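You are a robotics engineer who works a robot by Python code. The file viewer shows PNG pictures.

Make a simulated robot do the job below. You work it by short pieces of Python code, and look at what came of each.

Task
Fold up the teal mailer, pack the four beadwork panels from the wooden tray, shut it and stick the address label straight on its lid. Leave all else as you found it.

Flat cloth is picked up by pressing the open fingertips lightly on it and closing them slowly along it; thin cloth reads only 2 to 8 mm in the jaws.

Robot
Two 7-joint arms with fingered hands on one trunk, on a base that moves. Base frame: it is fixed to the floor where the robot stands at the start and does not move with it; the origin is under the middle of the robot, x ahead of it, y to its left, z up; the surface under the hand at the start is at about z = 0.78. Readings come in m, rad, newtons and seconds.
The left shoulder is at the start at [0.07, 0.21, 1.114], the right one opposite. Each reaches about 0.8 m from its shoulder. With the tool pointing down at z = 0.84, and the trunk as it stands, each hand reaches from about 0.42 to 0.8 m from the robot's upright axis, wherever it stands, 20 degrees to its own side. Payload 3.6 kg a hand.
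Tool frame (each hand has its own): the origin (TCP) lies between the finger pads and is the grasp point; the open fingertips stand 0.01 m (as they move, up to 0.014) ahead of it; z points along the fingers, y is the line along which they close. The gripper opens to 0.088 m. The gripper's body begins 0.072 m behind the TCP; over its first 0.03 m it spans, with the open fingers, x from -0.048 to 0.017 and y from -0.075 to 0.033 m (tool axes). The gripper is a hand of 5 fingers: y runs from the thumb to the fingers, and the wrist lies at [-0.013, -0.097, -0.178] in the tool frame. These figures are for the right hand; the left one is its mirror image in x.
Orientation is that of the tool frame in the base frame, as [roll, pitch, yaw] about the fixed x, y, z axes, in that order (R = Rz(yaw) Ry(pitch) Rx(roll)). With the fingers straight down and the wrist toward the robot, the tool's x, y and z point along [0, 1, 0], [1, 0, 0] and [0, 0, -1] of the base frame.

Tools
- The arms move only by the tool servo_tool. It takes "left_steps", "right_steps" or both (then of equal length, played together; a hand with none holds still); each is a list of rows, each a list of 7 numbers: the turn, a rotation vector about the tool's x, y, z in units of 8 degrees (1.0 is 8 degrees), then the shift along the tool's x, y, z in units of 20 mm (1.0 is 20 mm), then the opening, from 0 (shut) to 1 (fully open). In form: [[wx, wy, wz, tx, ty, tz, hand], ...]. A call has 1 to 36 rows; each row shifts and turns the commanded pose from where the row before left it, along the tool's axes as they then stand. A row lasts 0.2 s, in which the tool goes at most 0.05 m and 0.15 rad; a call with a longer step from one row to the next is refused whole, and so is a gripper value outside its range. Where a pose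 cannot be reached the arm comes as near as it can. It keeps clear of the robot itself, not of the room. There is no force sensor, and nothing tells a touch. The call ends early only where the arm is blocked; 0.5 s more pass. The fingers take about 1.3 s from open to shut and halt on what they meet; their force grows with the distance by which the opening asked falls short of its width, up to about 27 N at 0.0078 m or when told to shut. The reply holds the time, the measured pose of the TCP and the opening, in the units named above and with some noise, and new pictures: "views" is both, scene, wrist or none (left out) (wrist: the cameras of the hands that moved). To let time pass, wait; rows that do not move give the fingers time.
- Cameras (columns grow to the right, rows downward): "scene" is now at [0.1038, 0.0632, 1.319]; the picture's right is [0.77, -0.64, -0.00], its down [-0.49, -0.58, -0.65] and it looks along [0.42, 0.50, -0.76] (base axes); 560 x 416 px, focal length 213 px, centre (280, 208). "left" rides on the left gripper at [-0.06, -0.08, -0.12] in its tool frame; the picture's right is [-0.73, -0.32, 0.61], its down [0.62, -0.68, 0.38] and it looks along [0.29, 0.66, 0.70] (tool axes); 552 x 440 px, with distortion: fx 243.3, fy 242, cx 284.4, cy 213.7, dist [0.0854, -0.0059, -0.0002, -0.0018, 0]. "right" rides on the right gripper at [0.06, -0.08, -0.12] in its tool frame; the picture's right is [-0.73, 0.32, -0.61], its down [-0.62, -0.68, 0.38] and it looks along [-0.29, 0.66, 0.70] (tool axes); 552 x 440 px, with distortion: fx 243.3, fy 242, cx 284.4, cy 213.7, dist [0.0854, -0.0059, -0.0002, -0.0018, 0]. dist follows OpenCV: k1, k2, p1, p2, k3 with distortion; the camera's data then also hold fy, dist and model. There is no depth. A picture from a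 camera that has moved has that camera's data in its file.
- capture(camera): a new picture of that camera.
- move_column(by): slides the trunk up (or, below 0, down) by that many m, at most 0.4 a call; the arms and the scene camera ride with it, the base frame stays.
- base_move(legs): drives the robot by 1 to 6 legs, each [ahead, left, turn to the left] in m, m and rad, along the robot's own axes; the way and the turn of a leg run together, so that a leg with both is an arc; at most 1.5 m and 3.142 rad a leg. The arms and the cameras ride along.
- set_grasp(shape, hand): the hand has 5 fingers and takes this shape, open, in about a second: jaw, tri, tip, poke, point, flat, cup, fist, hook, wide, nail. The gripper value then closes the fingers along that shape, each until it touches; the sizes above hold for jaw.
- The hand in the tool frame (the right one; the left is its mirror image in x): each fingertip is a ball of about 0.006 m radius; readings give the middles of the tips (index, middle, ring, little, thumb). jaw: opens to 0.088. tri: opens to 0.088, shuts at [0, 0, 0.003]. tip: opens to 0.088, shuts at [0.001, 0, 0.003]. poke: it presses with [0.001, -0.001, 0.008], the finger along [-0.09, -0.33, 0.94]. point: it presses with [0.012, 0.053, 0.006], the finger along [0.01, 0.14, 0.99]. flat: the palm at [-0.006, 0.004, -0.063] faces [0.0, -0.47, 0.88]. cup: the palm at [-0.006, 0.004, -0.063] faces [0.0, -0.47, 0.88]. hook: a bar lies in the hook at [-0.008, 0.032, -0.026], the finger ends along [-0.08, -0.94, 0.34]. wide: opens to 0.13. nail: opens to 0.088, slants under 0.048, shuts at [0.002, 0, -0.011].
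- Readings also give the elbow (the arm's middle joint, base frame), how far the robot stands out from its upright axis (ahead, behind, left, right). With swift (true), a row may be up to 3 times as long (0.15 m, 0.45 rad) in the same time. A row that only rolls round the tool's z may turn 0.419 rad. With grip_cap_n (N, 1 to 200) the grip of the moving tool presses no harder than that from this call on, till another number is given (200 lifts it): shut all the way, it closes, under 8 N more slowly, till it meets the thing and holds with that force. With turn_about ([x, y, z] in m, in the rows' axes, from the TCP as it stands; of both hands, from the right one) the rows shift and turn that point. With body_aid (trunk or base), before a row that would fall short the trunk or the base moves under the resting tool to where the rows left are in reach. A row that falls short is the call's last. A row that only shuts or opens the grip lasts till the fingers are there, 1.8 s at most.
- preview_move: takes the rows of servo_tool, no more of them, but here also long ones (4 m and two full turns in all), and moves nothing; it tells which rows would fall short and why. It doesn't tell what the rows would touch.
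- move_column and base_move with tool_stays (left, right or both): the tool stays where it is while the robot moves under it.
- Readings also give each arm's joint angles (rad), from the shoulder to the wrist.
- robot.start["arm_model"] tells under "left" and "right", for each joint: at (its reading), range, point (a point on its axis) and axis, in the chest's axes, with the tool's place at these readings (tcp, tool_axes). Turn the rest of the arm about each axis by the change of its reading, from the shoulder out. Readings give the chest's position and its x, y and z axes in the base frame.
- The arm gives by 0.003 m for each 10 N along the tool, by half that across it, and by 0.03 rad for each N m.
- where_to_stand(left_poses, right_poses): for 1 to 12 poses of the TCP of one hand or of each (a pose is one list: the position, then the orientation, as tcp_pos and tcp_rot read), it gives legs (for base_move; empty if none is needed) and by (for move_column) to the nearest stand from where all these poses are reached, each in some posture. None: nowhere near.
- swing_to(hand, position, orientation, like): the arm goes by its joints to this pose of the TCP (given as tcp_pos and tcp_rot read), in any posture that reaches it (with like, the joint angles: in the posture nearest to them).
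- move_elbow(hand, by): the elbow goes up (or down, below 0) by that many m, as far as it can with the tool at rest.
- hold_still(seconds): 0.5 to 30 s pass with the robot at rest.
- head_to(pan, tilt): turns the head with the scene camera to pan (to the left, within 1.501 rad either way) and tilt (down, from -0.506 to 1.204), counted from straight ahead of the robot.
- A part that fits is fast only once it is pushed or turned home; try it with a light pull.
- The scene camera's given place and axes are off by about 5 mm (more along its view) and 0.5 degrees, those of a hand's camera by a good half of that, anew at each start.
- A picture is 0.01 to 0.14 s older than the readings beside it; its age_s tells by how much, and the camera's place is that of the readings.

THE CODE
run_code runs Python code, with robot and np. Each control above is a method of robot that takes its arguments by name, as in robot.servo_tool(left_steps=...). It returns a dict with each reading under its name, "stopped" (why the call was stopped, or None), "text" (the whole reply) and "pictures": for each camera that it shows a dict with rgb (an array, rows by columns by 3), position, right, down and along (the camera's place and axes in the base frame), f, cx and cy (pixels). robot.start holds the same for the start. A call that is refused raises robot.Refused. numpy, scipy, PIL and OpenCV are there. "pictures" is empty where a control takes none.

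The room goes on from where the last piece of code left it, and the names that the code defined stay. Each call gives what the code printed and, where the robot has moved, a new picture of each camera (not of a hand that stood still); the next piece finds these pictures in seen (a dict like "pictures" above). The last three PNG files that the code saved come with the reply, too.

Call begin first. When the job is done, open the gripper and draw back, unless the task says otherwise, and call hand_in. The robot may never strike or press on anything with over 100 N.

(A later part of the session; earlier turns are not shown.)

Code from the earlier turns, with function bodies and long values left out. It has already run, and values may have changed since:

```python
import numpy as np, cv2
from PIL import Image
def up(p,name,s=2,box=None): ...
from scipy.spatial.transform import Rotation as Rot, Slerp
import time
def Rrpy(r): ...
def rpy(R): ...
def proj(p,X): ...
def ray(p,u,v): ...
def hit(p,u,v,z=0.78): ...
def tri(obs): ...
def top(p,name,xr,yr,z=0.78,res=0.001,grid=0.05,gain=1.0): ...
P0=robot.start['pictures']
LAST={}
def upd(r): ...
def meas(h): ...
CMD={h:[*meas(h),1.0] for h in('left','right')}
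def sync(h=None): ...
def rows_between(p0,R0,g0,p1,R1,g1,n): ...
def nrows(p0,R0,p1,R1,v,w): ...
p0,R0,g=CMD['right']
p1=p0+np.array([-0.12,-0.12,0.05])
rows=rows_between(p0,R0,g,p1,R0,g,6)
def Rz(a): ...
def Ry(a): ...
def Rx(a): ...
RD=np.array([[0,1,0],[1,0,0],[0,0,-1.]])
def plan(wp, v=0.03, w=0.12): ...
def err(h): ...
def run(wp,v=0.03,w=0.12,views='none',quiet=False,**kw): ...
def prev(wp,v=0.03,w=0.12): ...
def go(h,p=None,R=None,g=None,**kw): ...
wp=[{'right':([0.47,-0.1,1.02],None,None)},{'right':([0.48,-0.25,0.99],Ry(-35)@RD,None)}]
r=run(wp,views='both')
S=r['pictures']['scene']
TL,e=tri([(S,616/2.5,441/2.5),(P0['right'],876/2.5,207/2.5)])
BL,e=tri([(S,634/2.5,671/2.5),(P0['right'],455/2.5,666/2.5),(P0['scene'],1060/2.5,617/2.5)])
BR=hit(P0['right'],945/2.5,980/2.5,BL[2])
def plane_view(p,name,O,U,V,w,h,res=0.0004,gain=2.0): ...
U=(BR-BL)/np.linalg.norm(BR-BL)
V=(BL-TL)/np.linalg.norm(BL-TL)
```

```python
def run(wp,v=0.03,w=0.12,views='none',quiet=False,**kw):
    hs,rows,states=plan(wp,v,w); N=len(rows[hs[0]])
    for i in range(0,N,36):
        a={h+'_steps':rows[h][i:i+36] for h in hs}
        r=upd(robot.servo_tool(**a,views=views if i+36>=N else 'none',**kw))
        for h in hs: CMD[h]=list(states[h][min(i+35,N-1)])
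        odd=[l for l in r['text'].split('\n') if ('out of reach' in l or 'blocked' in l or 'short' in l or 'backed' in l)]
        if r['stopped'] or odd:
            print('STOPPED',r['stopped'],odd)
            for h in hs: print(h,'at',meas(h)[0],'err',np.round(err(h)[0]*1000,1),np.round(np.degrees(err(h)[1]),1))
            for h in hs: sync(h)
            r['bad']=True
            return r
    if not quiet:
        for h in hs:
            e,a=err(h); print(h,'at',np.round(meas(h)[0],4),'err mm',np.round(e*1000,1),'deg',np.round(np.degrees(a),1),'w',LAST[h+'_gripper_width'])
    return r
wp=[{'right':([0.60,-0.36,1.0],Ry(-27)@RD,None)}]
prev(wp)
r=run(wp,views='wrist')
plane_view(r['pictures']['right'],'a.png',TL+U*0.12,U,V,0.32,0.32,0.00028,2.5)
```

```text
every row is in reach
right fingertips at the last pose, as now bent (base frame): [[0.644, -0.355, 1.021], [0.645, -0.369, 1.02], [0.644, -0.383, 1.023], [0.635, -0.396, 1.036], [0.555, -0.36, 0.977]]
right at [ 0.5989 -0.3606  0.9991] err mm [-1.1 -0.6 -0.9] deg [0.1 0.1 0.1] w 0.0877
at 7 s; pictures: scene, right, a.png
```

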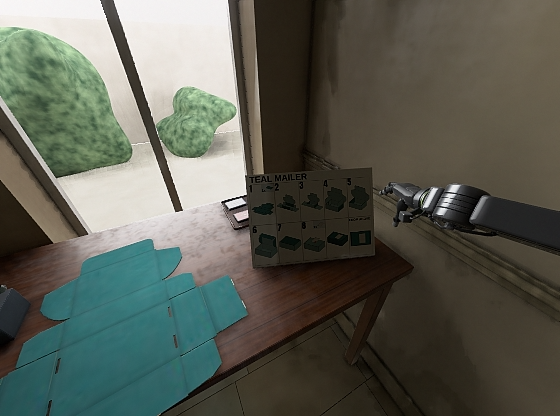

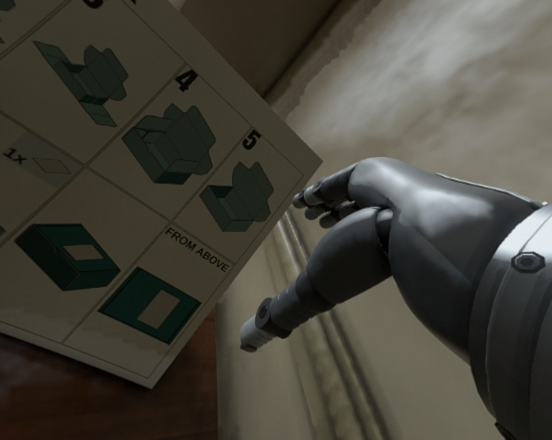

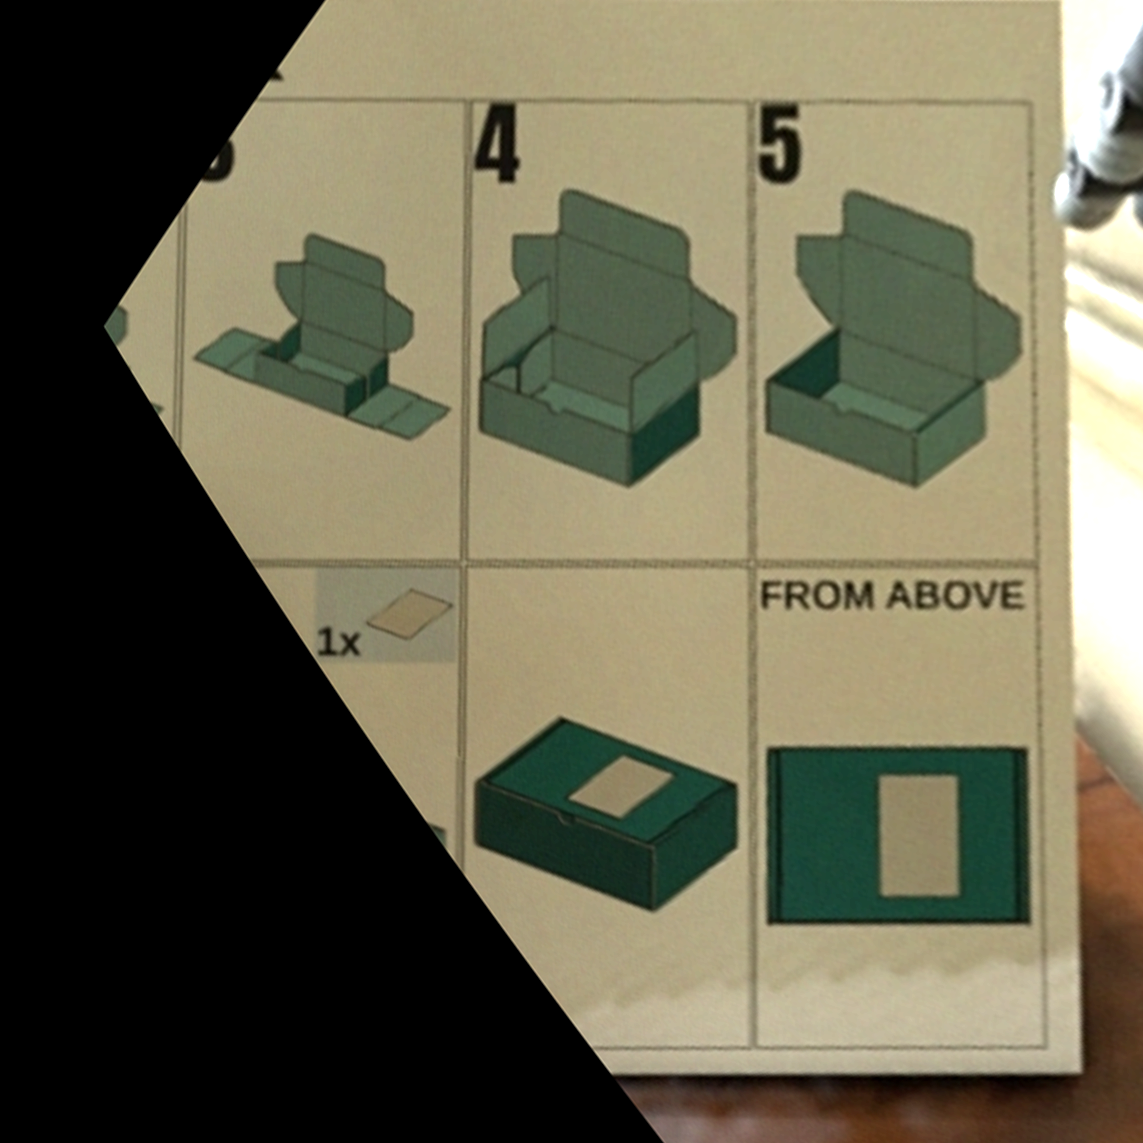

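```python
wp=[{'right':([0.50,-0.2,1.05],Ry(-10)@RD,None)},{'right':([0.45,-0.12,1.06],RD,None)}]
prev(wp)
r=run(wp)
V=[]
for pan,tilt in[(1.5,0.7),(0.9,1.1),(-1.3,0.8)]:
    r=upd(robot.head_to(pan=pan,tilt=tilt));V.append(r['pictures']['scene'])
for i,n in enumerate('abc'): up(V[i],n+'.png',2)
```

```text
every row is in reach
right fingertips at the last pose, as now bent (base frame): [[0.497, -0.115, 1.058], [0.498, -0.129, 1.057], [0.499, -0.143, 1.06], [0.497, -0.156, 1.076], [0.398, -0.12, 1.059]]
right at [ 0.4487 -0.1204  1.0611] err mm [-1.3 -0.4  1.1] deg [-0.1 -0.1  0.1] w 0.0877
at 16 s; pictures: scene, right, a.png, b.png, c.png
```

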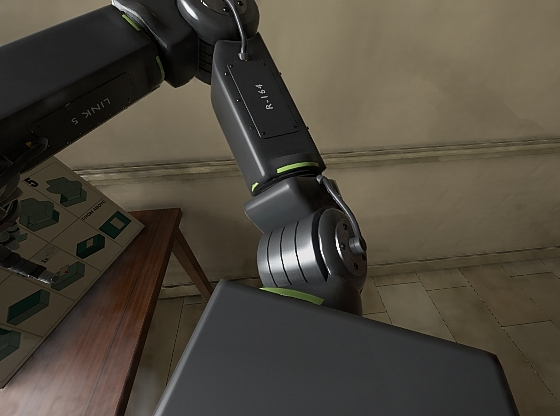

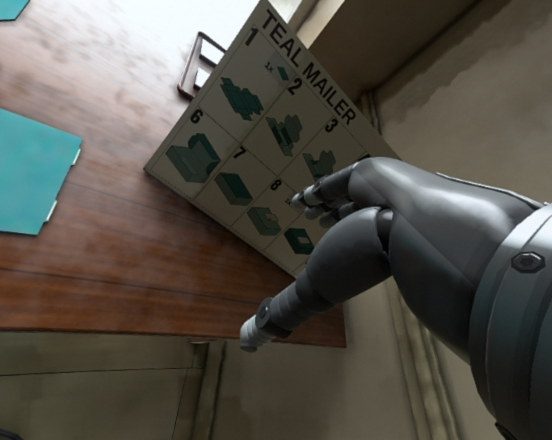

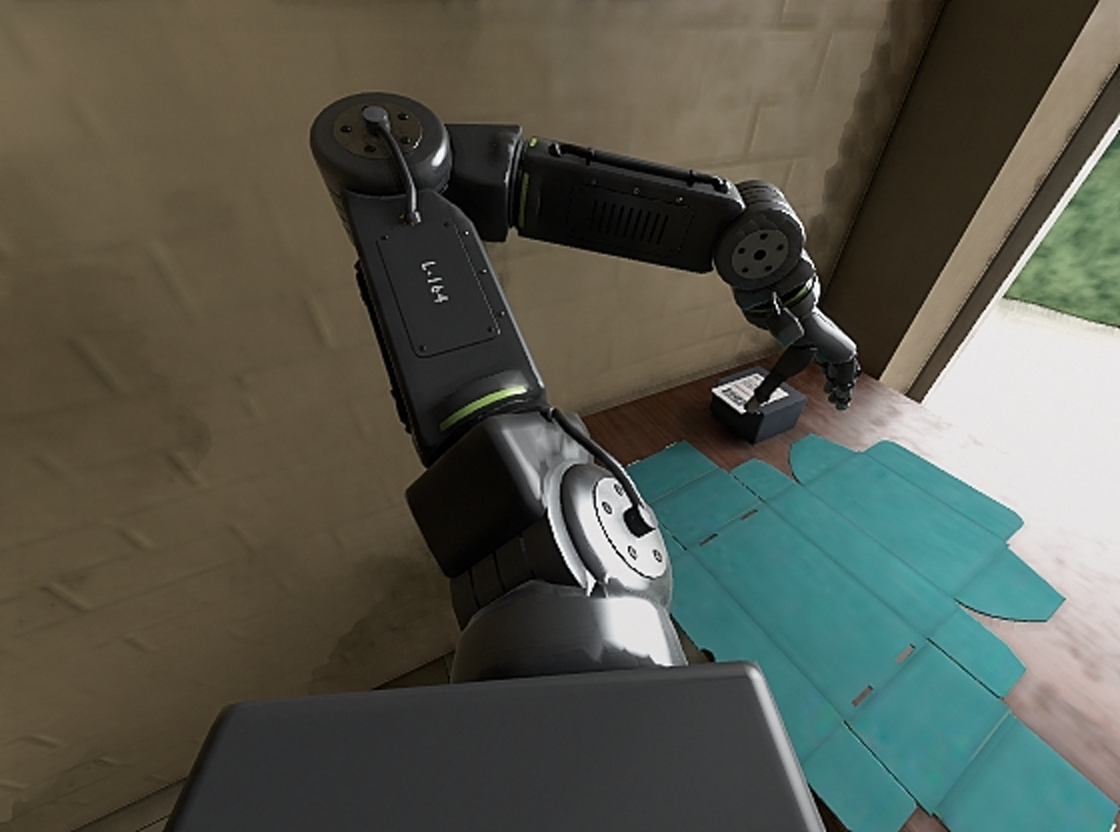

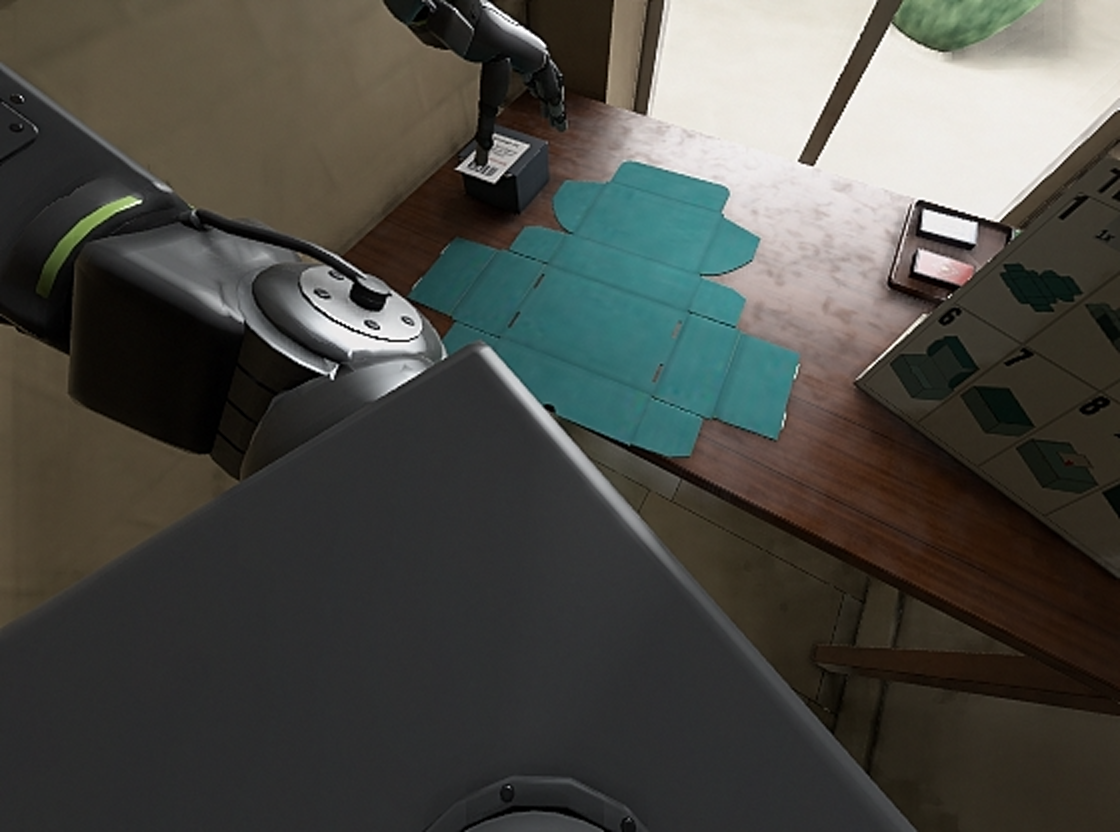

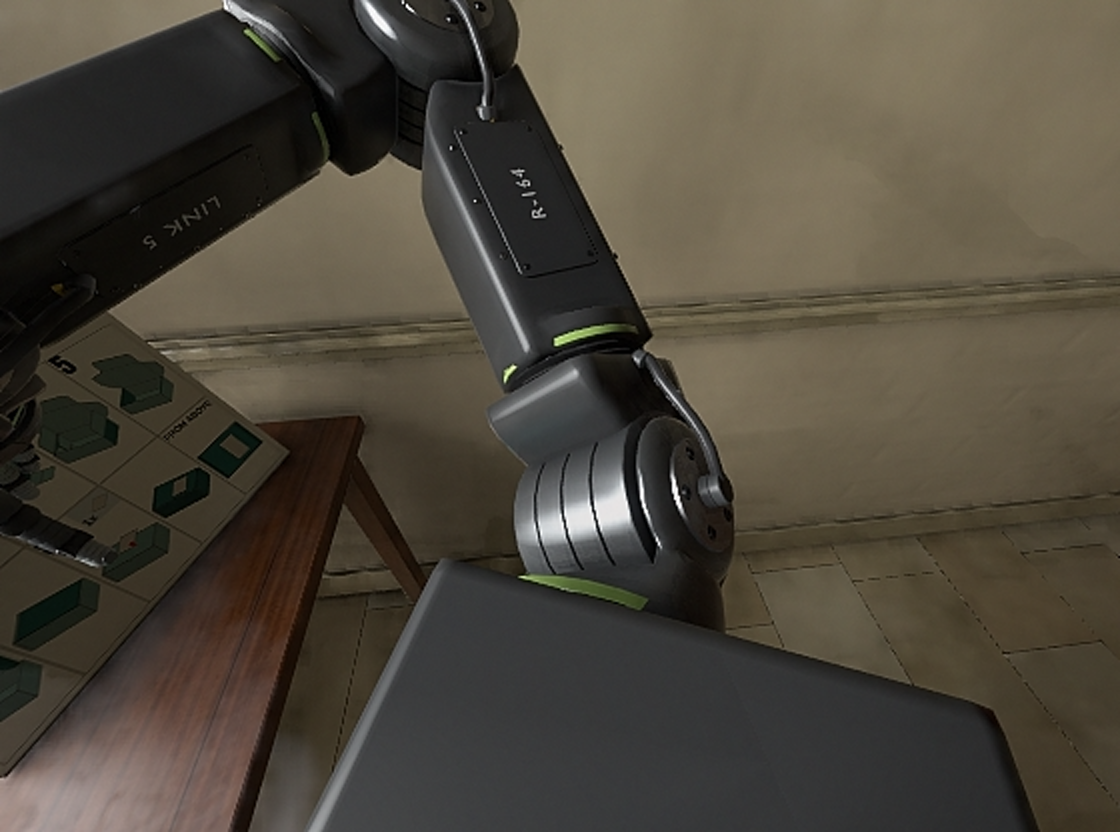

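```python
for uv in[(20,830),(190,748),(375,688),(450,655)]: print('Lwall',hit(V[0],uv[0]/2,uv[1]/2,0.0))
for uv in[(320,597),(735,552),(1110,518)]: print('Rwall',hit(V[2],uv[0]/2,uv[1]/2,0.0))
a=hit(V[2],362/2,416/2);b=hit(V[2],222/2,830/2);c=hit(V[1],1118/2,672/2);d=hit(V[1],690/2,458/2)
print('edge',a,b,c,d)
th=np.degrees(np.arctan2(*(a-d)[[0,1]]*[1,-1]));print(th)
for uv in[(582,417),(720,372)]: print('table left',hit(V[0],uv[0]/2,uv[1]/2))
for uv in[(345,253),(470,147),(530,92)]: print('table left',hit(V[1],uv[0]/2,uv[1]/2))
print([ (v['position']) for v in V])
```

```text
Lwall [-1.14986386  0.30749031  0.        ]
Lwall [-0.85491793  0.43554195  0.        ]
Lwall [-4.23575169e-01  5.38070170e-01 -2.22044605e-16]
Lwall [-0.22742679  0.60885811  0.        ]
Rwall [ 0.91721962 -0.37486569  0.        ]
Rwall [-0.31034801 -0.86852182  0.        ]
Rwall [-1.58532362 -1.35535157  0.        ]
edge [ 0.55328946 -0.4931516   0.78      ] [0.37099042 0.00394035 0.78      ] [ 0.52906927 -0.34091543  0.78      ] [0.35097307 0.10605907 0.78      ]
18.65664505191963
table left [0.14842542 0.73437572 0.78      ]
table left [0.48128459 0.86943578 0.78      ]
table left [0.1611586  0.73210328 0.78      ]
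table left [0.49117832 0.85201019 0.78      ]
table left [0.7074512  0.94044587 0.78      ]
[array([0.0581, 0.0885, 1.3321]), array([0.0919, 0.0518, 1.3013]), array([ 0.074 , -0.0791,  1.3237])]
at 16 s; pictures: none, as the robot has not moved
```

```python
r=upd(robot.base_move(legs=[[-0.09,-0.0,0],[0,0,np.radians(21)]]));sync()
print(r['text'])
r=upd(robot.head_to(pan=0.25,tilt=0.85))
up(r['pictures']['scene'],'a.png',2.5)
```

```text
time: 18.1
left_tcp_pos: [0.0805, 0.5256, 1.0355]
left_tcp_rot: [-3.139, 0.002, 1.936]
left_gripper_width: 0.0877
left_shape: jaw
left_fingertips: [[-0.0048, 0.0489, 0.0014], [0.0088, 0.0495, 0.0031], [0.0227, 0.0506, -0.0001], [0.0358, 0.0478, -0.0156], [0.0, -0.0499, 0.0011]]
left_joint angles: [0.782, 2.26, -0.764, 2.253, 1.897, -0.75, 0.213]
left_elbow: [-0.2914, 0.4138, 1.2548]
right_tcp_pos: [0.3737, 0.049, 1.0609]
right_tcp_rot: [3.141, 0.002, 1.935]
right_gripper_width: 0.0877
right_shape: jaw
right_fingertips: [[0.0047, 0.0483, 0.002], [-0.0098, 0.0506, 0.0032], [-0.0227, 0.0499, -0.0008], [-0.0355, 0.0478, -0.0158], [-0.0002, -0.0498, 0.0015]]
right_joint angles: [2.391, 0.759, -2.018, 2.227, -1.672, 1.236, -1.686]
right_elbow: [0.2846, -0.2874, 1.284]
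trunk travel left (down, up): [-0.65, 0.29]
robot x, y, heading: [-0.0874, 0.0002, 0.366]
stands out: [0.514, 0.267, 0.531, 0.474]
chest position: [-0.0875, 0.0013, 1.1138]
chest axes: [[0.9343, 0.3564, -0.0018], [-0.3564, 0.9343, -0.0004], [0.0015, 0.001, 1.0]]
head pan, tilt: [-1.3, 0.801]
at 20 s; pictures: scene, right, left, a.png
```

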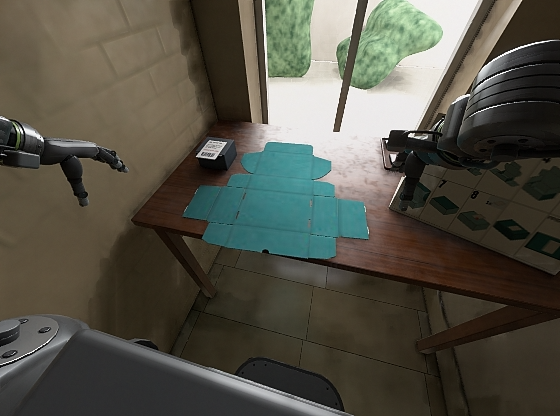

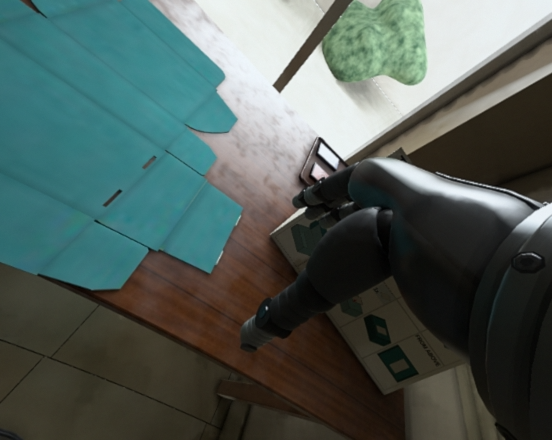

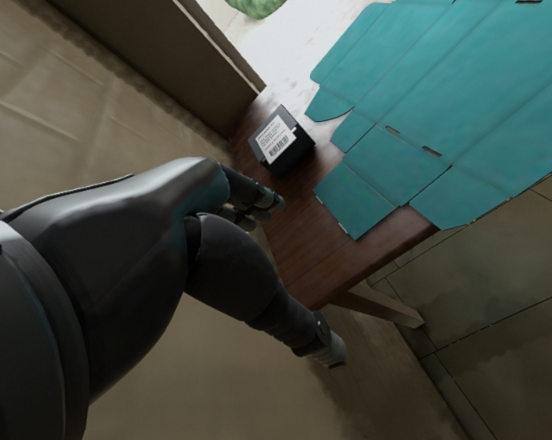

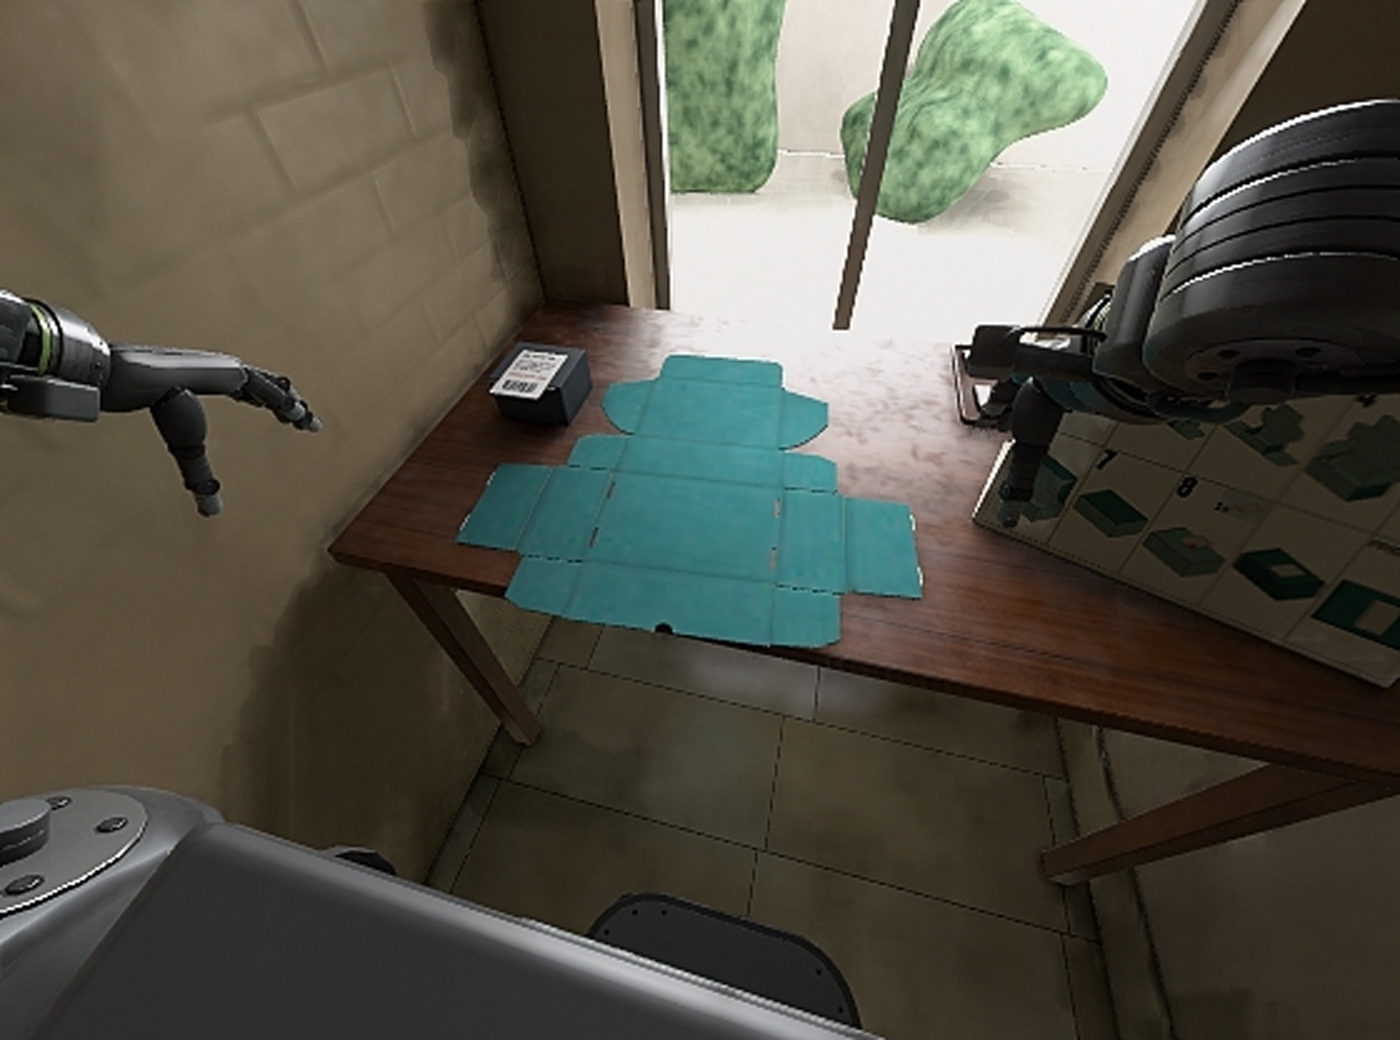

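```python
TH=21.0; RT=Rz(TH)   # T frame -> base frame
def toT(p):
    if p.get('T'): return p
    q=dict(p)
    for k in('position','right','down','along'): q[k]=RT.T@np.asarray(p[k],float)
    q['T']=True; return q
def meas(h): return RT.T@np.array(LAST[h+'_tcp_pos'],float),RT.T@Rrpy(LAST[h+'_tcp_rot'])
sync()
PIC={}
def cap(c):
    r=upd(robot.capture(camera=c)); p=toT(r['pictures'][c]); p['name']=c; PIC[c]=p
    if c!='scene': p['tcp']=meas(c)
    return p
def status():
    for h in('left','right'):
        p,R=meas(h);print(h,np.round(p,4),'z',np.round(R[:,2],2),'y',np.round(R[:,1],2),'w',LAST[h+'_gripper_width'],LAST[h+'_shape'],'q',LAST[h+'_joint angles'],'elbow',np.round(RT.T@np.array(LAST[h+'_elbow']),3))
    b=LAST['robot x, y, heading'];print('base',np.round(RT.T@np.array([b[0],b[1],0]),3),round(np.degrees(b[2])-TH,1),'chest z',LAST['chest position'][2],'out',LAST['stands out'])
status()
wp=[{'left':([0.45,0.36,1.0],RD,None),'right':([0.47,-0.03,1.0],RD,None)}]
prev(wp)
r=run(wp)
status()
S=cap('scene');L=cap('left');Rr=cap('right')
top(S,'a.png',(0.25,1.1),(-0.35,0.7),res=0.001,grid=0.05,gain=1.2)
top(L,'b.png',(0.25,0.95),(-0.2,0.6),res=0.0007,grid=0.05,gain=1.2)
top(Rr,'c.png',(0.25,0.95),(-0.2,0.6),res=0.0007,grid=0.05,gain=1.2)
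```

```text
left [0.2631 0.4621 1.0356] z [-0. -0. -1.] y [ 1. -0. -0.] w 0.0877 jaw q [0.784, 2.26, -0.764, 2.253, 1.897, -0.75, 0.213] elbow [-0.124  0.491  1.255]
right [ 0.3656 -0.0895  1.0609] z [ 0. -0. -1.] y [ 1. -0.  0.] w 0.0877 jaw q [2.391, 0.759, -2.016, 2.227, -1.672, 1.236, -1.686] elbow [ 0.156 -0.374  1.281]
base [-0.082  0.032  0.   ] -0.0 chest z 1.1132 out [0.513, 0.267, 0.531, 0.474]
every row is in reach
left fingertips at the last pose, as now bent (base frame): [[0.338, 0.51, 1.0], [0.334, 0.523, 0.999], [0.329, 0.536, 1.002], [0.323, 0.548, 1.018], [0.244, 0.479, 1.001]]
right fingertips at the last pose, as now bent (base frame): [[0.493, 0.163, 0.998], [0.499, 0.15, 0.997], [0.504, 0.137, 1.0], [0.507, 0.125, 1.016], [0.403, 0.123, 0.999]]
left at [0.452  0.3607 1.0006] err mm [2.  0.7 0.6] deg [-0.1  0.  -0.1] w 0.0877
right at [ 0.47   -0.0292  1.    ] err mm [-0.   0.8  0. ] deg [-0.2 -0.1 -0.1] w 0.0877
left [0.452  0.3607 1.0006] z [-0. -0. -1.] y [ 1. -0. -0.] w 0.0877 jaw q [-0.45, 2.215, 0.305, 1.918, 1.581, -0.663, 0.801] elbow [0.096 0.481 1.275]
right [ 0.47   -0.0292  1.    ] z [ 0. -0. -1.] y [ 1. -0.  0.] w 0.0877 jaw q [2.121, 0.464, -2.042, 1.827, -1.808, 1.1, -1.7] elbow [ 0.237 -0.294  1.252]
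base [-0.082  0.032  0.   ] -0.0 chest z 1.1137 out [0.616, 0.267, 0.529, 0.393]
at 22 s; pictures: scene, right, left, a.png, b.png, c.png
```

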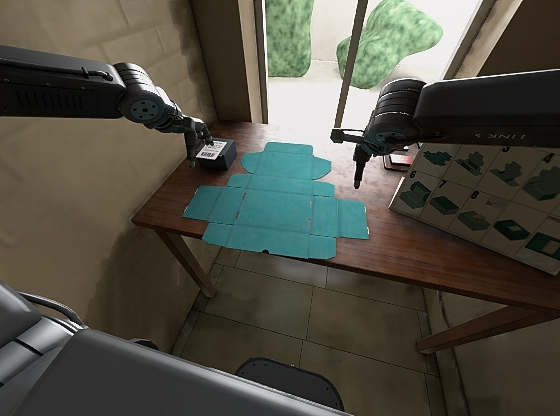

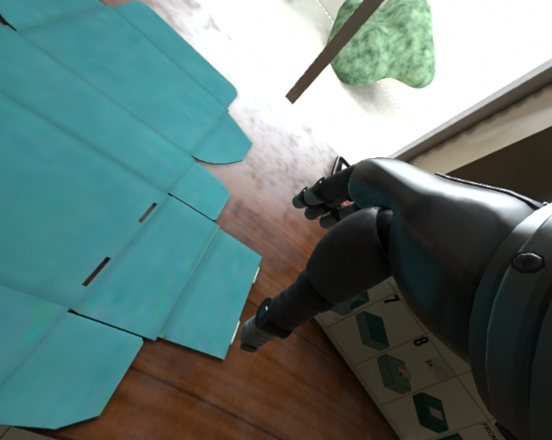

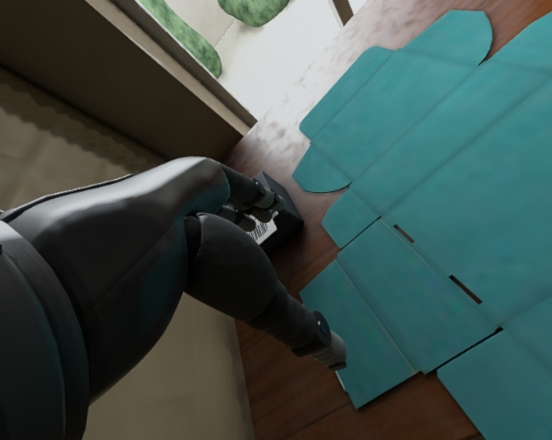

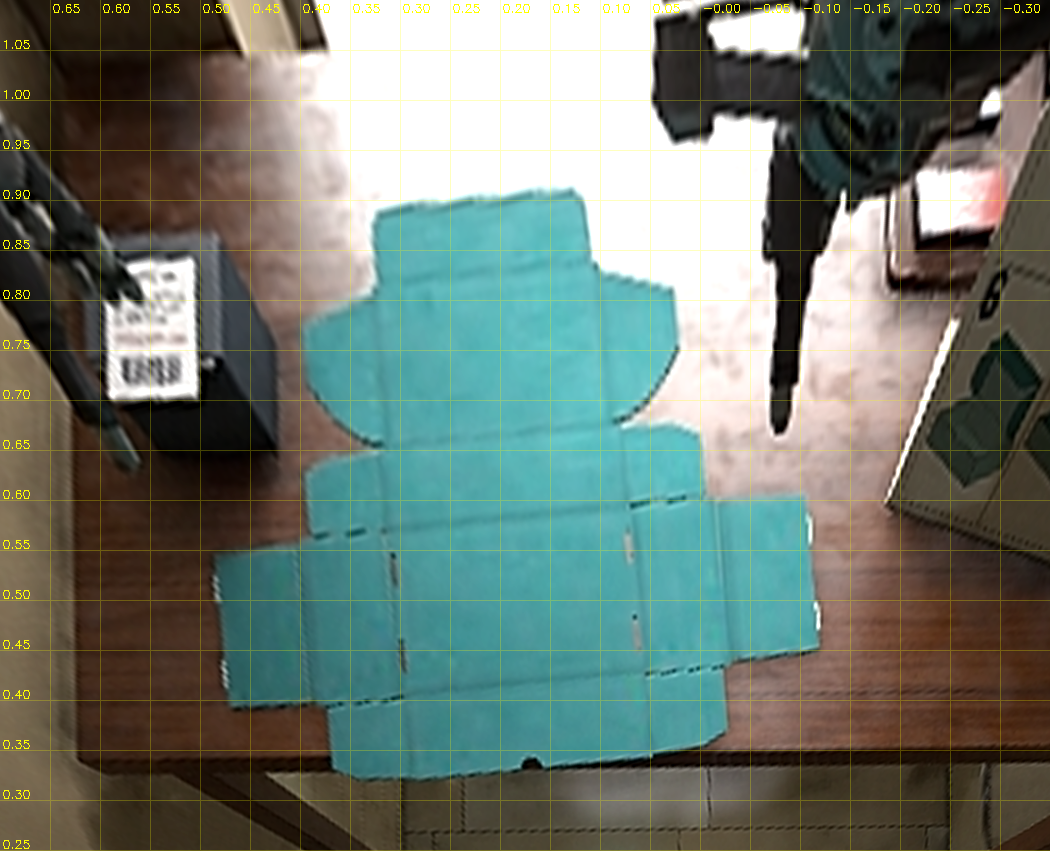

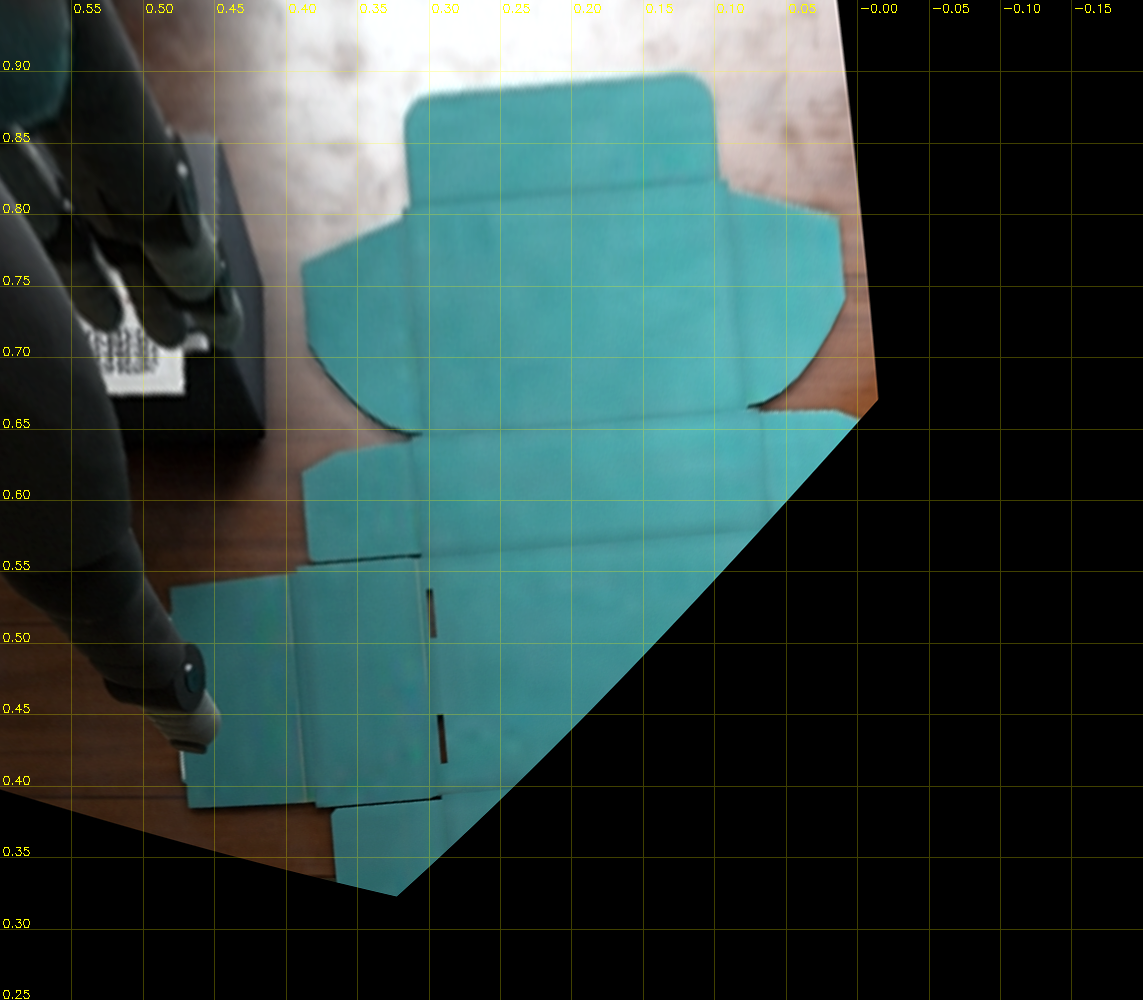

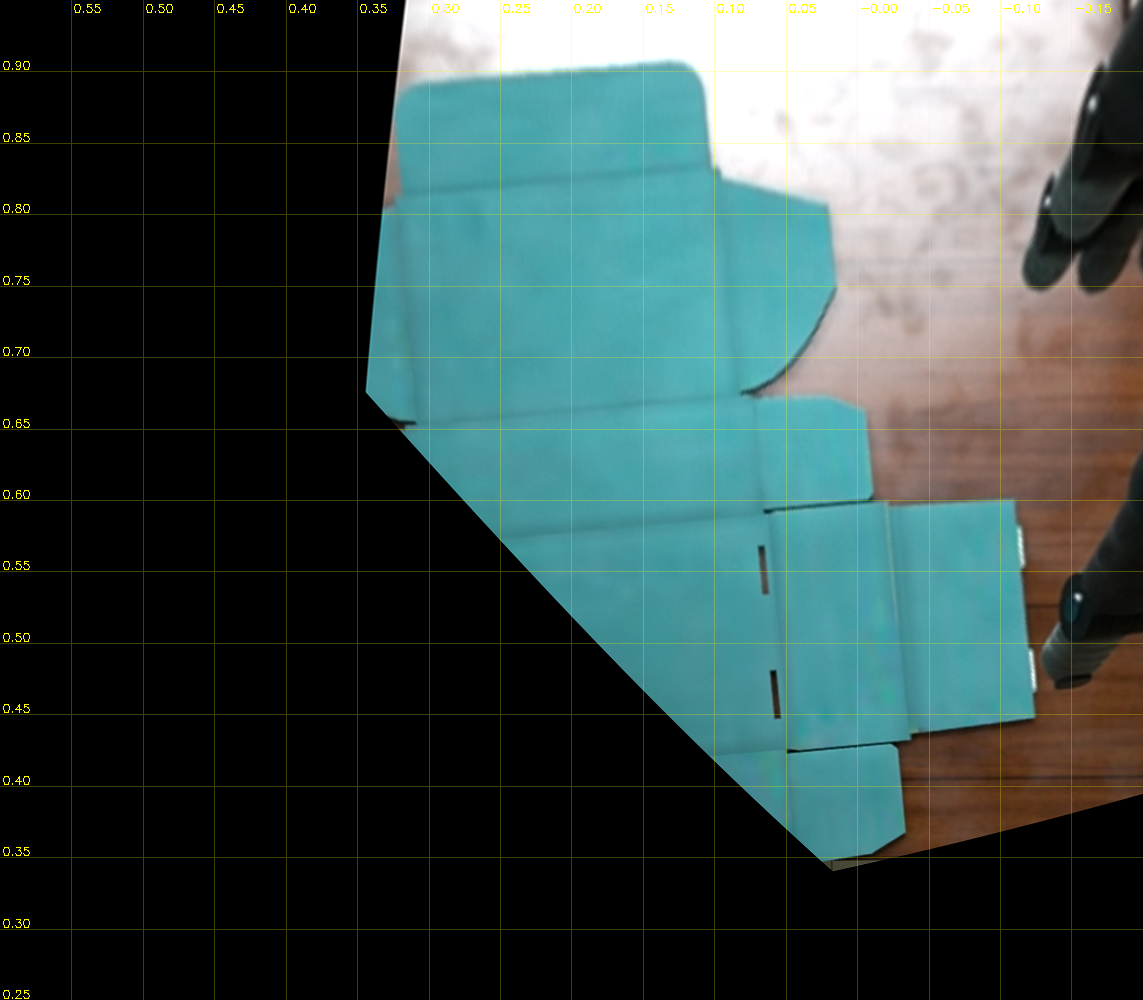

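```python
def Rt(yaw=0,fwd=0,side=0):
    # tool down, tilted forward (fingers ahead) by fwd, fingers to the left by side, then yawed
    return Rz(yaw)@Rx(side)@Ry(-fwd)@RD
VIEWS=[S,L,Rr]
seq=[(([0.50,0.36,0.93],Rt(-20,-10)),([0.50,0.00,0.93],Rt(20,-10))),
     (([0.55,0.36,0.98],Rt(-45,-20)),([0.55,0.00,0.98],Rt(45,-20))),
     (([0.62,0.36,0.95],Rt(0,-20,-10)),([0.62,0.00,0.95],Rt(0,-20,10))),
     (([0.70,0.33,0.93],Rt(-15,0,0)),([0.66,0.05,0.93],Rt(25,0,0))),
     (([0.48,0.33,0.88],Rt(-10,0,-15)),([0.48,0.03,0.88],Rt(10,0,15)))]
for l,rr in seq:
    wp=[{'left':(*l,None),'right':(*rr,None)}]
    t=prev(wp)
    if 'every row' not in t: continue
    r=run(wp)
    robot.hold_still(seconds=0.5)
    VIEWS+= [cap('left'),cap('right')]
status()
def mosaic(ps,name,cols=3):
    ims=[np.asarray(p['rgb'] if isinstance(p,dict) else p,dtype=np.uint8) for p in ps]
    H=max(i.shape[0] for i in ims);W=max(i.shape[1] for i in ims);rows=(len(ims)+cols-1)//cols
    M=np.zeros((H*rows,W*cols,3),np.uint8)
    for k,i in enumerate(ims): M[k//cols*H:k//cols*H+i.shape[0],k%cols*W:k%cols*W+i.shape[1]]=i
    Image.fromarray(M).save(name)
mosaic(VIEWS[3::2],'a.png');mosaic(VIEWS[4::2],'b.png')
```

```text
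every row is in reach
left fingertips at the last pose, as now bent (base frame): [[0.386, 0.511, 0.922], [0.386, 0.525, 0.92], [0.387, 0.539, 0.923], [0.387, 0.552, 0.94], [0.288, 0.514, 0.94]]
right fingertips at the last pose, as now bent (base frame): [[0.499, 0.215, 0.919], [0.509, 0.205, 0.918], [0.519, 0.195, 0.921], [0.528, 0.185, 0.937], [0.429, 0.147, 0.938]]
left at [0.4998 0.3604 0.9323] err mm [-0.2  0.4  2.3] deg [-0.   0.1  0.3] w 0.0877
right at [4.980e-01 8.000e-04 9.301e-01] err mm [-2.   0.8  0.1] deg [0.  0.1 0.1] w 0.0877
right hand would fall short: row 4 (row 4: joint 7 at its end (1 is at the shoulder); short by 0.018 m and 0.122 rad; another posture of the arm reaches the last pose; with body_aid the robot looks for a place from which the rows are in reach)
left fingertips at the last pose, as now bent (base frame): [[0.424, 0.51, 0.963], [0.43, 0.522, 0.962], [0.437, 0.535, 0.965], [0.445, 0.545, 0.981], [0.341, 0.552, 0.998]]
right fingertips at the last pose, as now bent (base frame): [[0.527, 0.241, 0.961], [0.54, 0.236, 0.96], [0.553, 0.231, 0.963], [0.567, 0.229, 0.978], [0.494, 0.154, 0.996]]
left hand would fall short: row 4, 5 (row 4: joint 1, 2 at its end (1 is at the shoulder); short by 0.026 m and 0.087 rad; no clear posture reaches the last pose from here; it does with the base 0.1 m ahead and 0.0 to the left; it does with the tool turned by [0.471, -0.244, -0.052] rad about the base axes; with body_aid the robot looks for a place from which the rows are in reach)
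right hand would fall short: row 5 (row 5: the arm is stretched; short by 0.016 m and 0.052 rad; no clear posture reaches the last pose from here; it does with the base 0.1 m ahead and 0.0 to the left; it does with the tool turned by [0.454, -0.192, -0.192] rad about the base axes; with body_aid the robot looks for a place from which the rows are in reach)
left fingertips at the last pose, as now bent (base frame): [[0.495, 0.567, 0.935], [0.491, 0.58, 0.931], [0.487, 0.593, 0.932], [0.484, 0.609, 0.945], [0.404, 0.544, 0.968]]
right fingertips at the last pose, as now bent (base frame): [[0.618, 0.247, 0.932], [0.623, 0.234, 0.929], [0.629, 0.221, 0.929], [0.638, 0.208, 0.942], [0.535, 0.203, 0.966]]
left hand would fall short: row 4, 5, 6, 7 (row 4: joint 1, 2 at its end (1 is at the shoulder); short by 0.017 m and 0.017 rad; no clear posture reaches the last pose from here; it does with the base 0.1 m ahead and 0.0 to the left; with body_aid the robot looks for a place from which the rows are in reach)
right hand would fall short: row 7 (row 7: joint 7 at its end (1 is at the shoulder); short by 0.024 m and 0.035 rad; no clear posture reaches the last pose from here; it does with the base 0.1 m ahead and 0.0 to the left; it does with the tool turned by [0.384, -0.367, 0.0] rad about the base axes; with body_aid the robot looks for a place from which the rows are in reach)
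left fingertips at the last pose, as now bent (base frame): [[0.585, 0.559, 0.93], [0.584, 0.573, 0.929], [0.583, 0.587, 0.932], [0.579, 0.599, 0.948], [0.486, 0.553, 0.931]]
right fingertips at the last pose, as now bent (base frame): [[0.628, 0.323, 0.928], [0.639, 0.314, 0.927], [0.649, 0.304, 0.93], [0.657, 0.294, 0.946], [0.563, 0.248, 0.929]]
every row is in reach
left fingertips at the last pose, as now bent (base frame): [[0.379, 0.484, 0.881], [0.378, 0.497, 0.877], [0.375, 0.511, 0.876], [0.37, 0.527, 0.888], [0.281, 0.47, 0.881]]
right fingertips at the last pose, as now bent (base frame): [[0.476, 0.23, 0.879], [0.484, 0.22, 0.875], [0.491, 0.207, 0.874], [0.498, 0.192, 0.886], [0.394, 0.175, 0.879]]
left at [0.48   0.3299 0.8812] err mm [ 0.  -0.1  1.2] deg [-0.1 -0.3 -0.2] w 0.0877
right at [0.4801 0.0311 0.8797] err mm [ 0.1  1.1 -0.3] deg [-0.1  0.2  0.2] w 0.0877
left [0.48   0.3299 0.8812] z [-0.04 -0.26 -0.97] y [ 0.98 -0.18  0.01] w 0.0877 jaw q [-0.979, 2.145, 0.531, 1.698, 1.941, -0.339, 0.298] elbow [0.149 0.494 1.191]
right [0.4801 0.0311 0.8797] z [-0.05  0.25 -0.97] y [ 0.98  0.18 -0.  ] w 0.0877 jaw q [1.775, 0.445, -2.039, 1.733, -2.107, 0.73, -1.607] elbow [ 0.269 -0.29   1.16 ]
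base [-0.082  0.032  0.   ] -0.0 chest z 1.1146 out [0.63, 0.267, 0.537, 0.389]
at 27 s; pictures: scene, right, left, a.png, b.png
```

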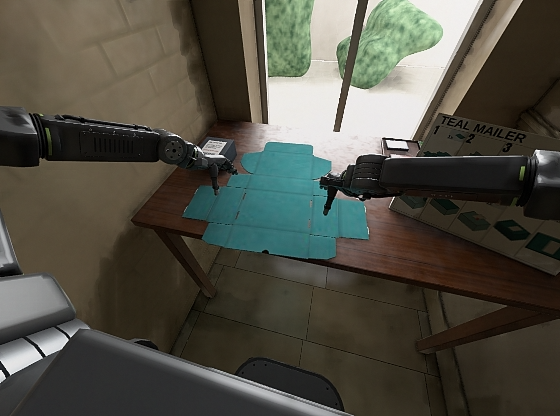

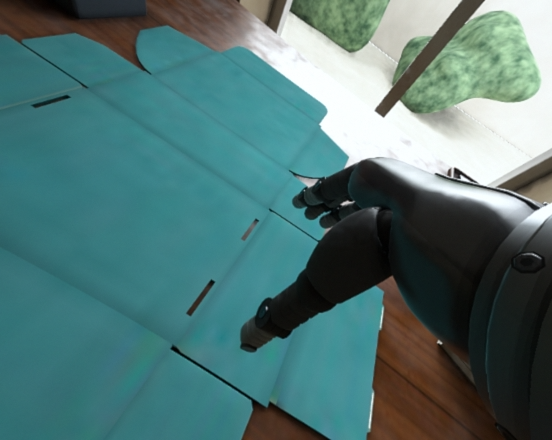

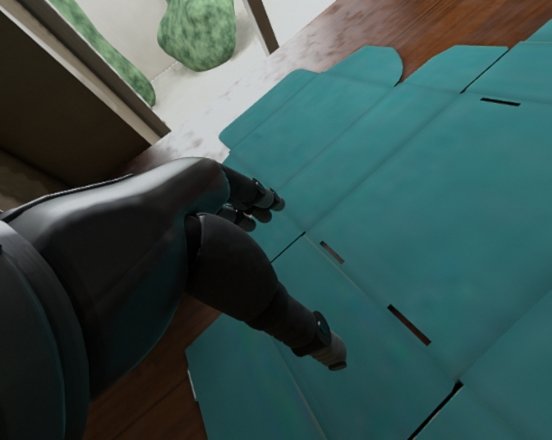

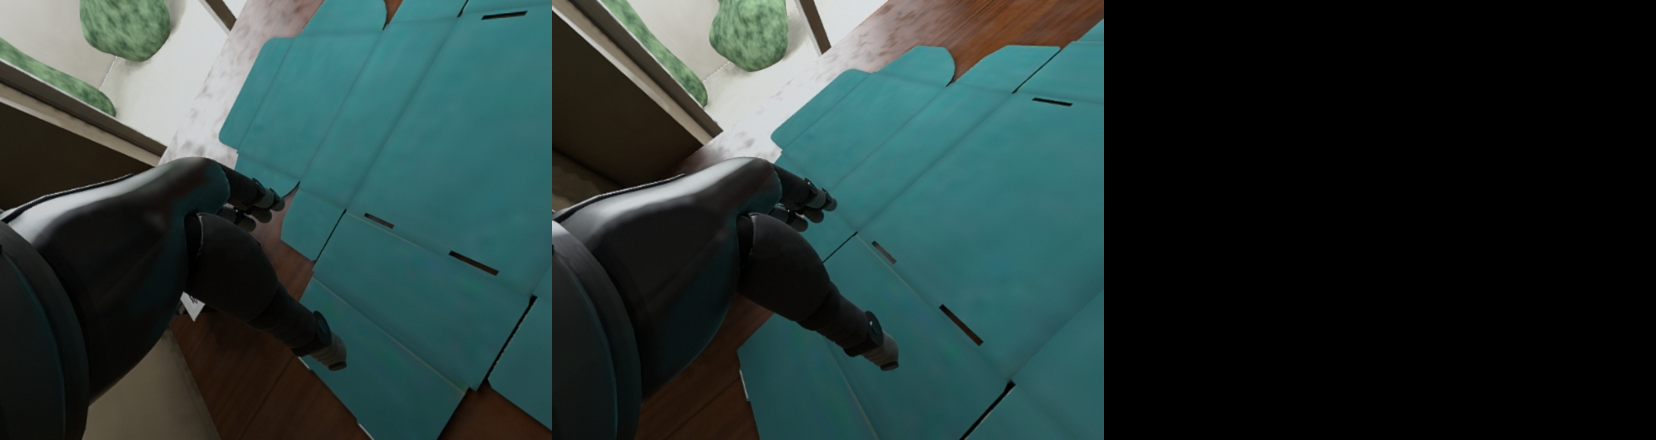

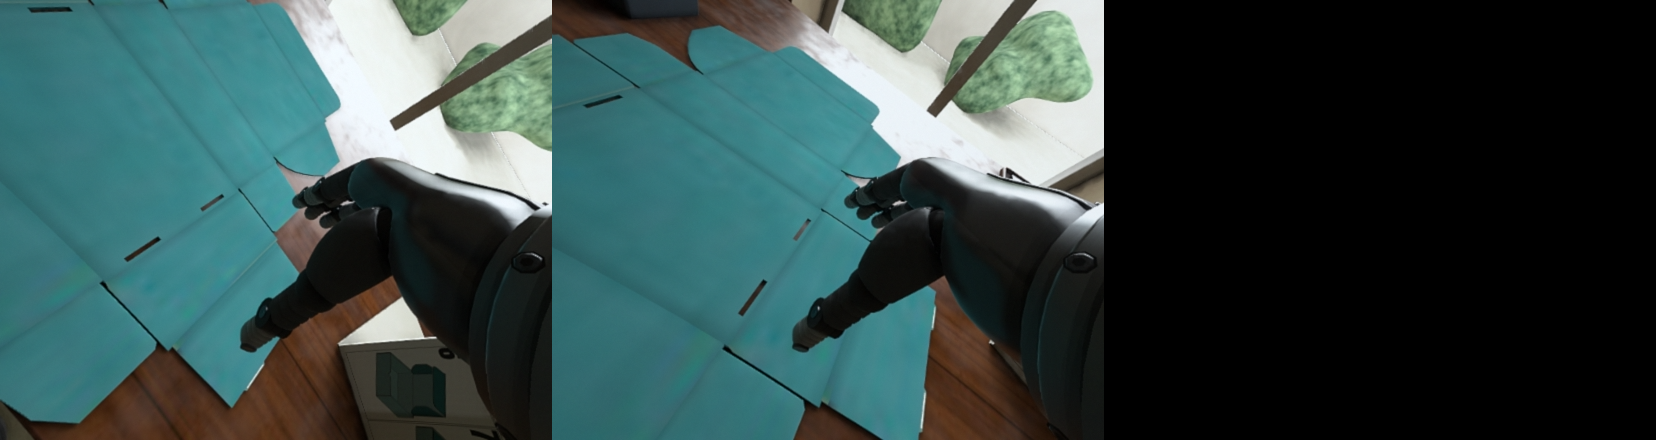

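```python
from scipy.optimize import least_squares
AM=robot.start['arm_model']
print(np.array(AM['left']['tool_axes']))
def rodr(a,t):
    K=np.array([[0,-a[2],a[1]],[a[2],0,-a[0]],[-a[1],a[0],0]]);return np.eye(3)+np.sin(t)*K+(1-np.cos(t))*K@K
MOD={}
for h in AM:
    m=AM[h];ax=np.array(m['axis']);ax/=np.linalg.norm(ax,axis=1)[:,None]
    MOD[h]=dict(at=np.array(m['at']),rng=np.array(m['range']),pt=np.array(m['point']),ax=ax,tcp=np.array(m['tcp']),R=Rot.from_matrix(np.array(m['tool_axes']).T).as_matrix())
def chest():
    return RT.T@np.array(LAST['chest position']),RT.T@np.array(LAST['chest axes']).T
def fk(h,q,ch=None,full=False):
    m=MOD[h];cp,cR=ch if ch else chest();R=cR.copy();t=cp.copy();pts=[];axs=[]
    for i in range(7):
        pts.append(R@m['pt'][i]+t);axs.append(R@m['ax'][i])
        Ri=rodr(m['ax'][i],q[i]-m['at'][i]);ti=m['pt'][i]-Ri@m['pt'][i]
        t=t+R@ti;R=R@Ri
    p=R@m['tcp']+t;Rt_=R@m['R']
    return (p,Rt_,np.array(pts),np.array(axs)) if full else (p,Rt_)
for h in MOD:
    p,R,pts,axs=fk(h,LAST[h+'_joint angles'],full=True);print(h,p-meas(h)[0],np.degrees(Rot.from_matrix(R.T@meas(h)[1]).magnitude()));print(np.round(pts,3))
    print('pts in tool',np.round((pts-p)@R,3)[4:],np.round(axs@R,2)[4:])
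def ik(h,p,R,q0,ch=None,it=60,center=0.15):
    m=MOD[h];q=np.array(q0,float);lo,hi=m['rng'].T;mid=(lo+hi)/2;half=(hi-lo)/2;p=np.asarray(p,float)
    ch=ch or chest()
    for k in range(it):
        pp,RR,pts,axs=fk(h,q,ch,True)
        e=np.r_[p-pp,0.3*Rot.from_matrix(R@RR.T).as_rotvec()]
        J=np.vstack([np.cross(axs,pp-pts).T,0.3*axs.T])
        Ji=J.T@np.linalg.inv(J@J.T+1e-4*np.eye(6))
        s=(q-mid)/half
        dq=Ji@e+(np.eye(7)-Ji@J)@(-center*s**5/half*(k<it-8))
        n=np.abs(dq).max()
        if n>0.3:dq*=0.3/n
        q=np.clip(q+dq,lo,hi)
    pp,RR,pts,axs=fk(h,q,ch,True)
    e=np.linalg.norm(np.r_[p-pp,0.3*Rot.from_matrix(R@RR.T).as_rotvec()])
    return q,e,np.minimum(q-lo,hi-q).min(),pts[3]
def iks(h,p,R,ch=None,n=20,show=True):
    rng=np.random.default_rng(0);lo,hi=MOD[h]['rng'].T;out=[]
    for i in range(n):
        q,e,mg,el=ik(h,p,R,lo+(hi-lo)*rng.random(7),ch)
        if e<0.002 and not any(np.abs(q-o[0]).max()<0.5 for o in out): out.append((q,mg,el))
    out.sort(key=lambda o:-o[1])
    if show:
        for q,mg,el in out: print('  ',np.round(q,2),'margin %.2f'%mg,'elbow',np.round(el,2))
    return out
t0=time.time()
ch=(np.array([0.02,0.03,1.114]),np.eye(3))
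for h,p in[('left',[0.5,0.3,0.8]),('right',[0.5,0.1,0.8])]:
    print(h);iks(h,p,RD,ch)
print(time.time()-t0)
```

```text
[[ 1.0e-04  1.0e+00  1.9e-03]
 [ 1.0e+00 -1.0e-04  2.9e-03]
 [ 2.9e-03  1.9e-03 -1.0e+00]]
left [-0.00204566 -0.00084599  0.00167319] 0.1667232541703355
[[-0.011  0.174  1.115]
 [-0.011  0.242  1.115]
 [ 0.031  0.319  1.143]
 [ 0.152  0.491  1.194]
 [ 0.24   0.479  1.153]
 [ 0.392  0.403  1.051]
 [ 0.423  0.386  1.009]]
pts in tool [[ 0.032 -0.26  -0.289]
 [ 0.013 -0.097 -0.178]
 [ 0.013 -0.064 -0.134]] [[ 0.1  -0.82 -0.56]
 [-0.96 -0.23  0.18]
 [ 0.   -0.6  -0.8 ]]
right [-0.00183838 -0.00162773  0.001653  ] 0.20227784497610946
[[-0.012 -0.11   1.115]
 [-0.012 -0.178  1.115]
 [ 0.069 -0.218  1.131]
 [ 0.272 -0.288  1.16 ]
 [ 0.33  -0.216  1.127]
 [ 0.393 -0.045  1.05 ]
 [ 0.424 -0.028  1.008]]
pts in tool [[-0.145 -0.19  -0.293]
 [-0.013 -0.097 -0.178]
 [-0.013 -0.064 -0.134]] [[ 0.67  0.47  0.58]
 [ 0.04 -0.8   0.6 ]
 [-0.    0.6   0.8 ]]
left
   [ 1.51  1.19 -1.98  2.09  0.63 -0.89  1.31] margin 0.43 elbow [0.23 0.51 1.1 ]
   [ 0.89  1.2  -1.26  2.09  0.64 -1.03  1.08] margin 0.38 elbow [0.2  0.51 1.04]
   [ 1.19  1.22 -1.61  2.09 -2.5   0.97 -1.95] margin 0.36 elbow [0.21 0.52 1.06]
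   [ 0.42  1.06 -0.68  2.09 -2.54  1.18 -2.29] margin 0.23 elbow [0.18 0.5  0.97]
   [ 0.29  0.96 -0.49  2.09  0.57 -1.25  0.74] margin 0.16 elbow [0.17 0.48 0.94]
right
   [ 1.68  0.01 -2.13  1.71  0.91 -1.17  2.  ] margin 0.24 elbow [ 0.39 -0.16  1.13]
   [ 1.45  0.12 -1.88  1.71 -2.4   1.37 -1.34] margin 0.04 elbow [ 0.39 -0.19  1.07]
1.5516347885131836
at 27 s; pictures: none, as the robot has not moved
```

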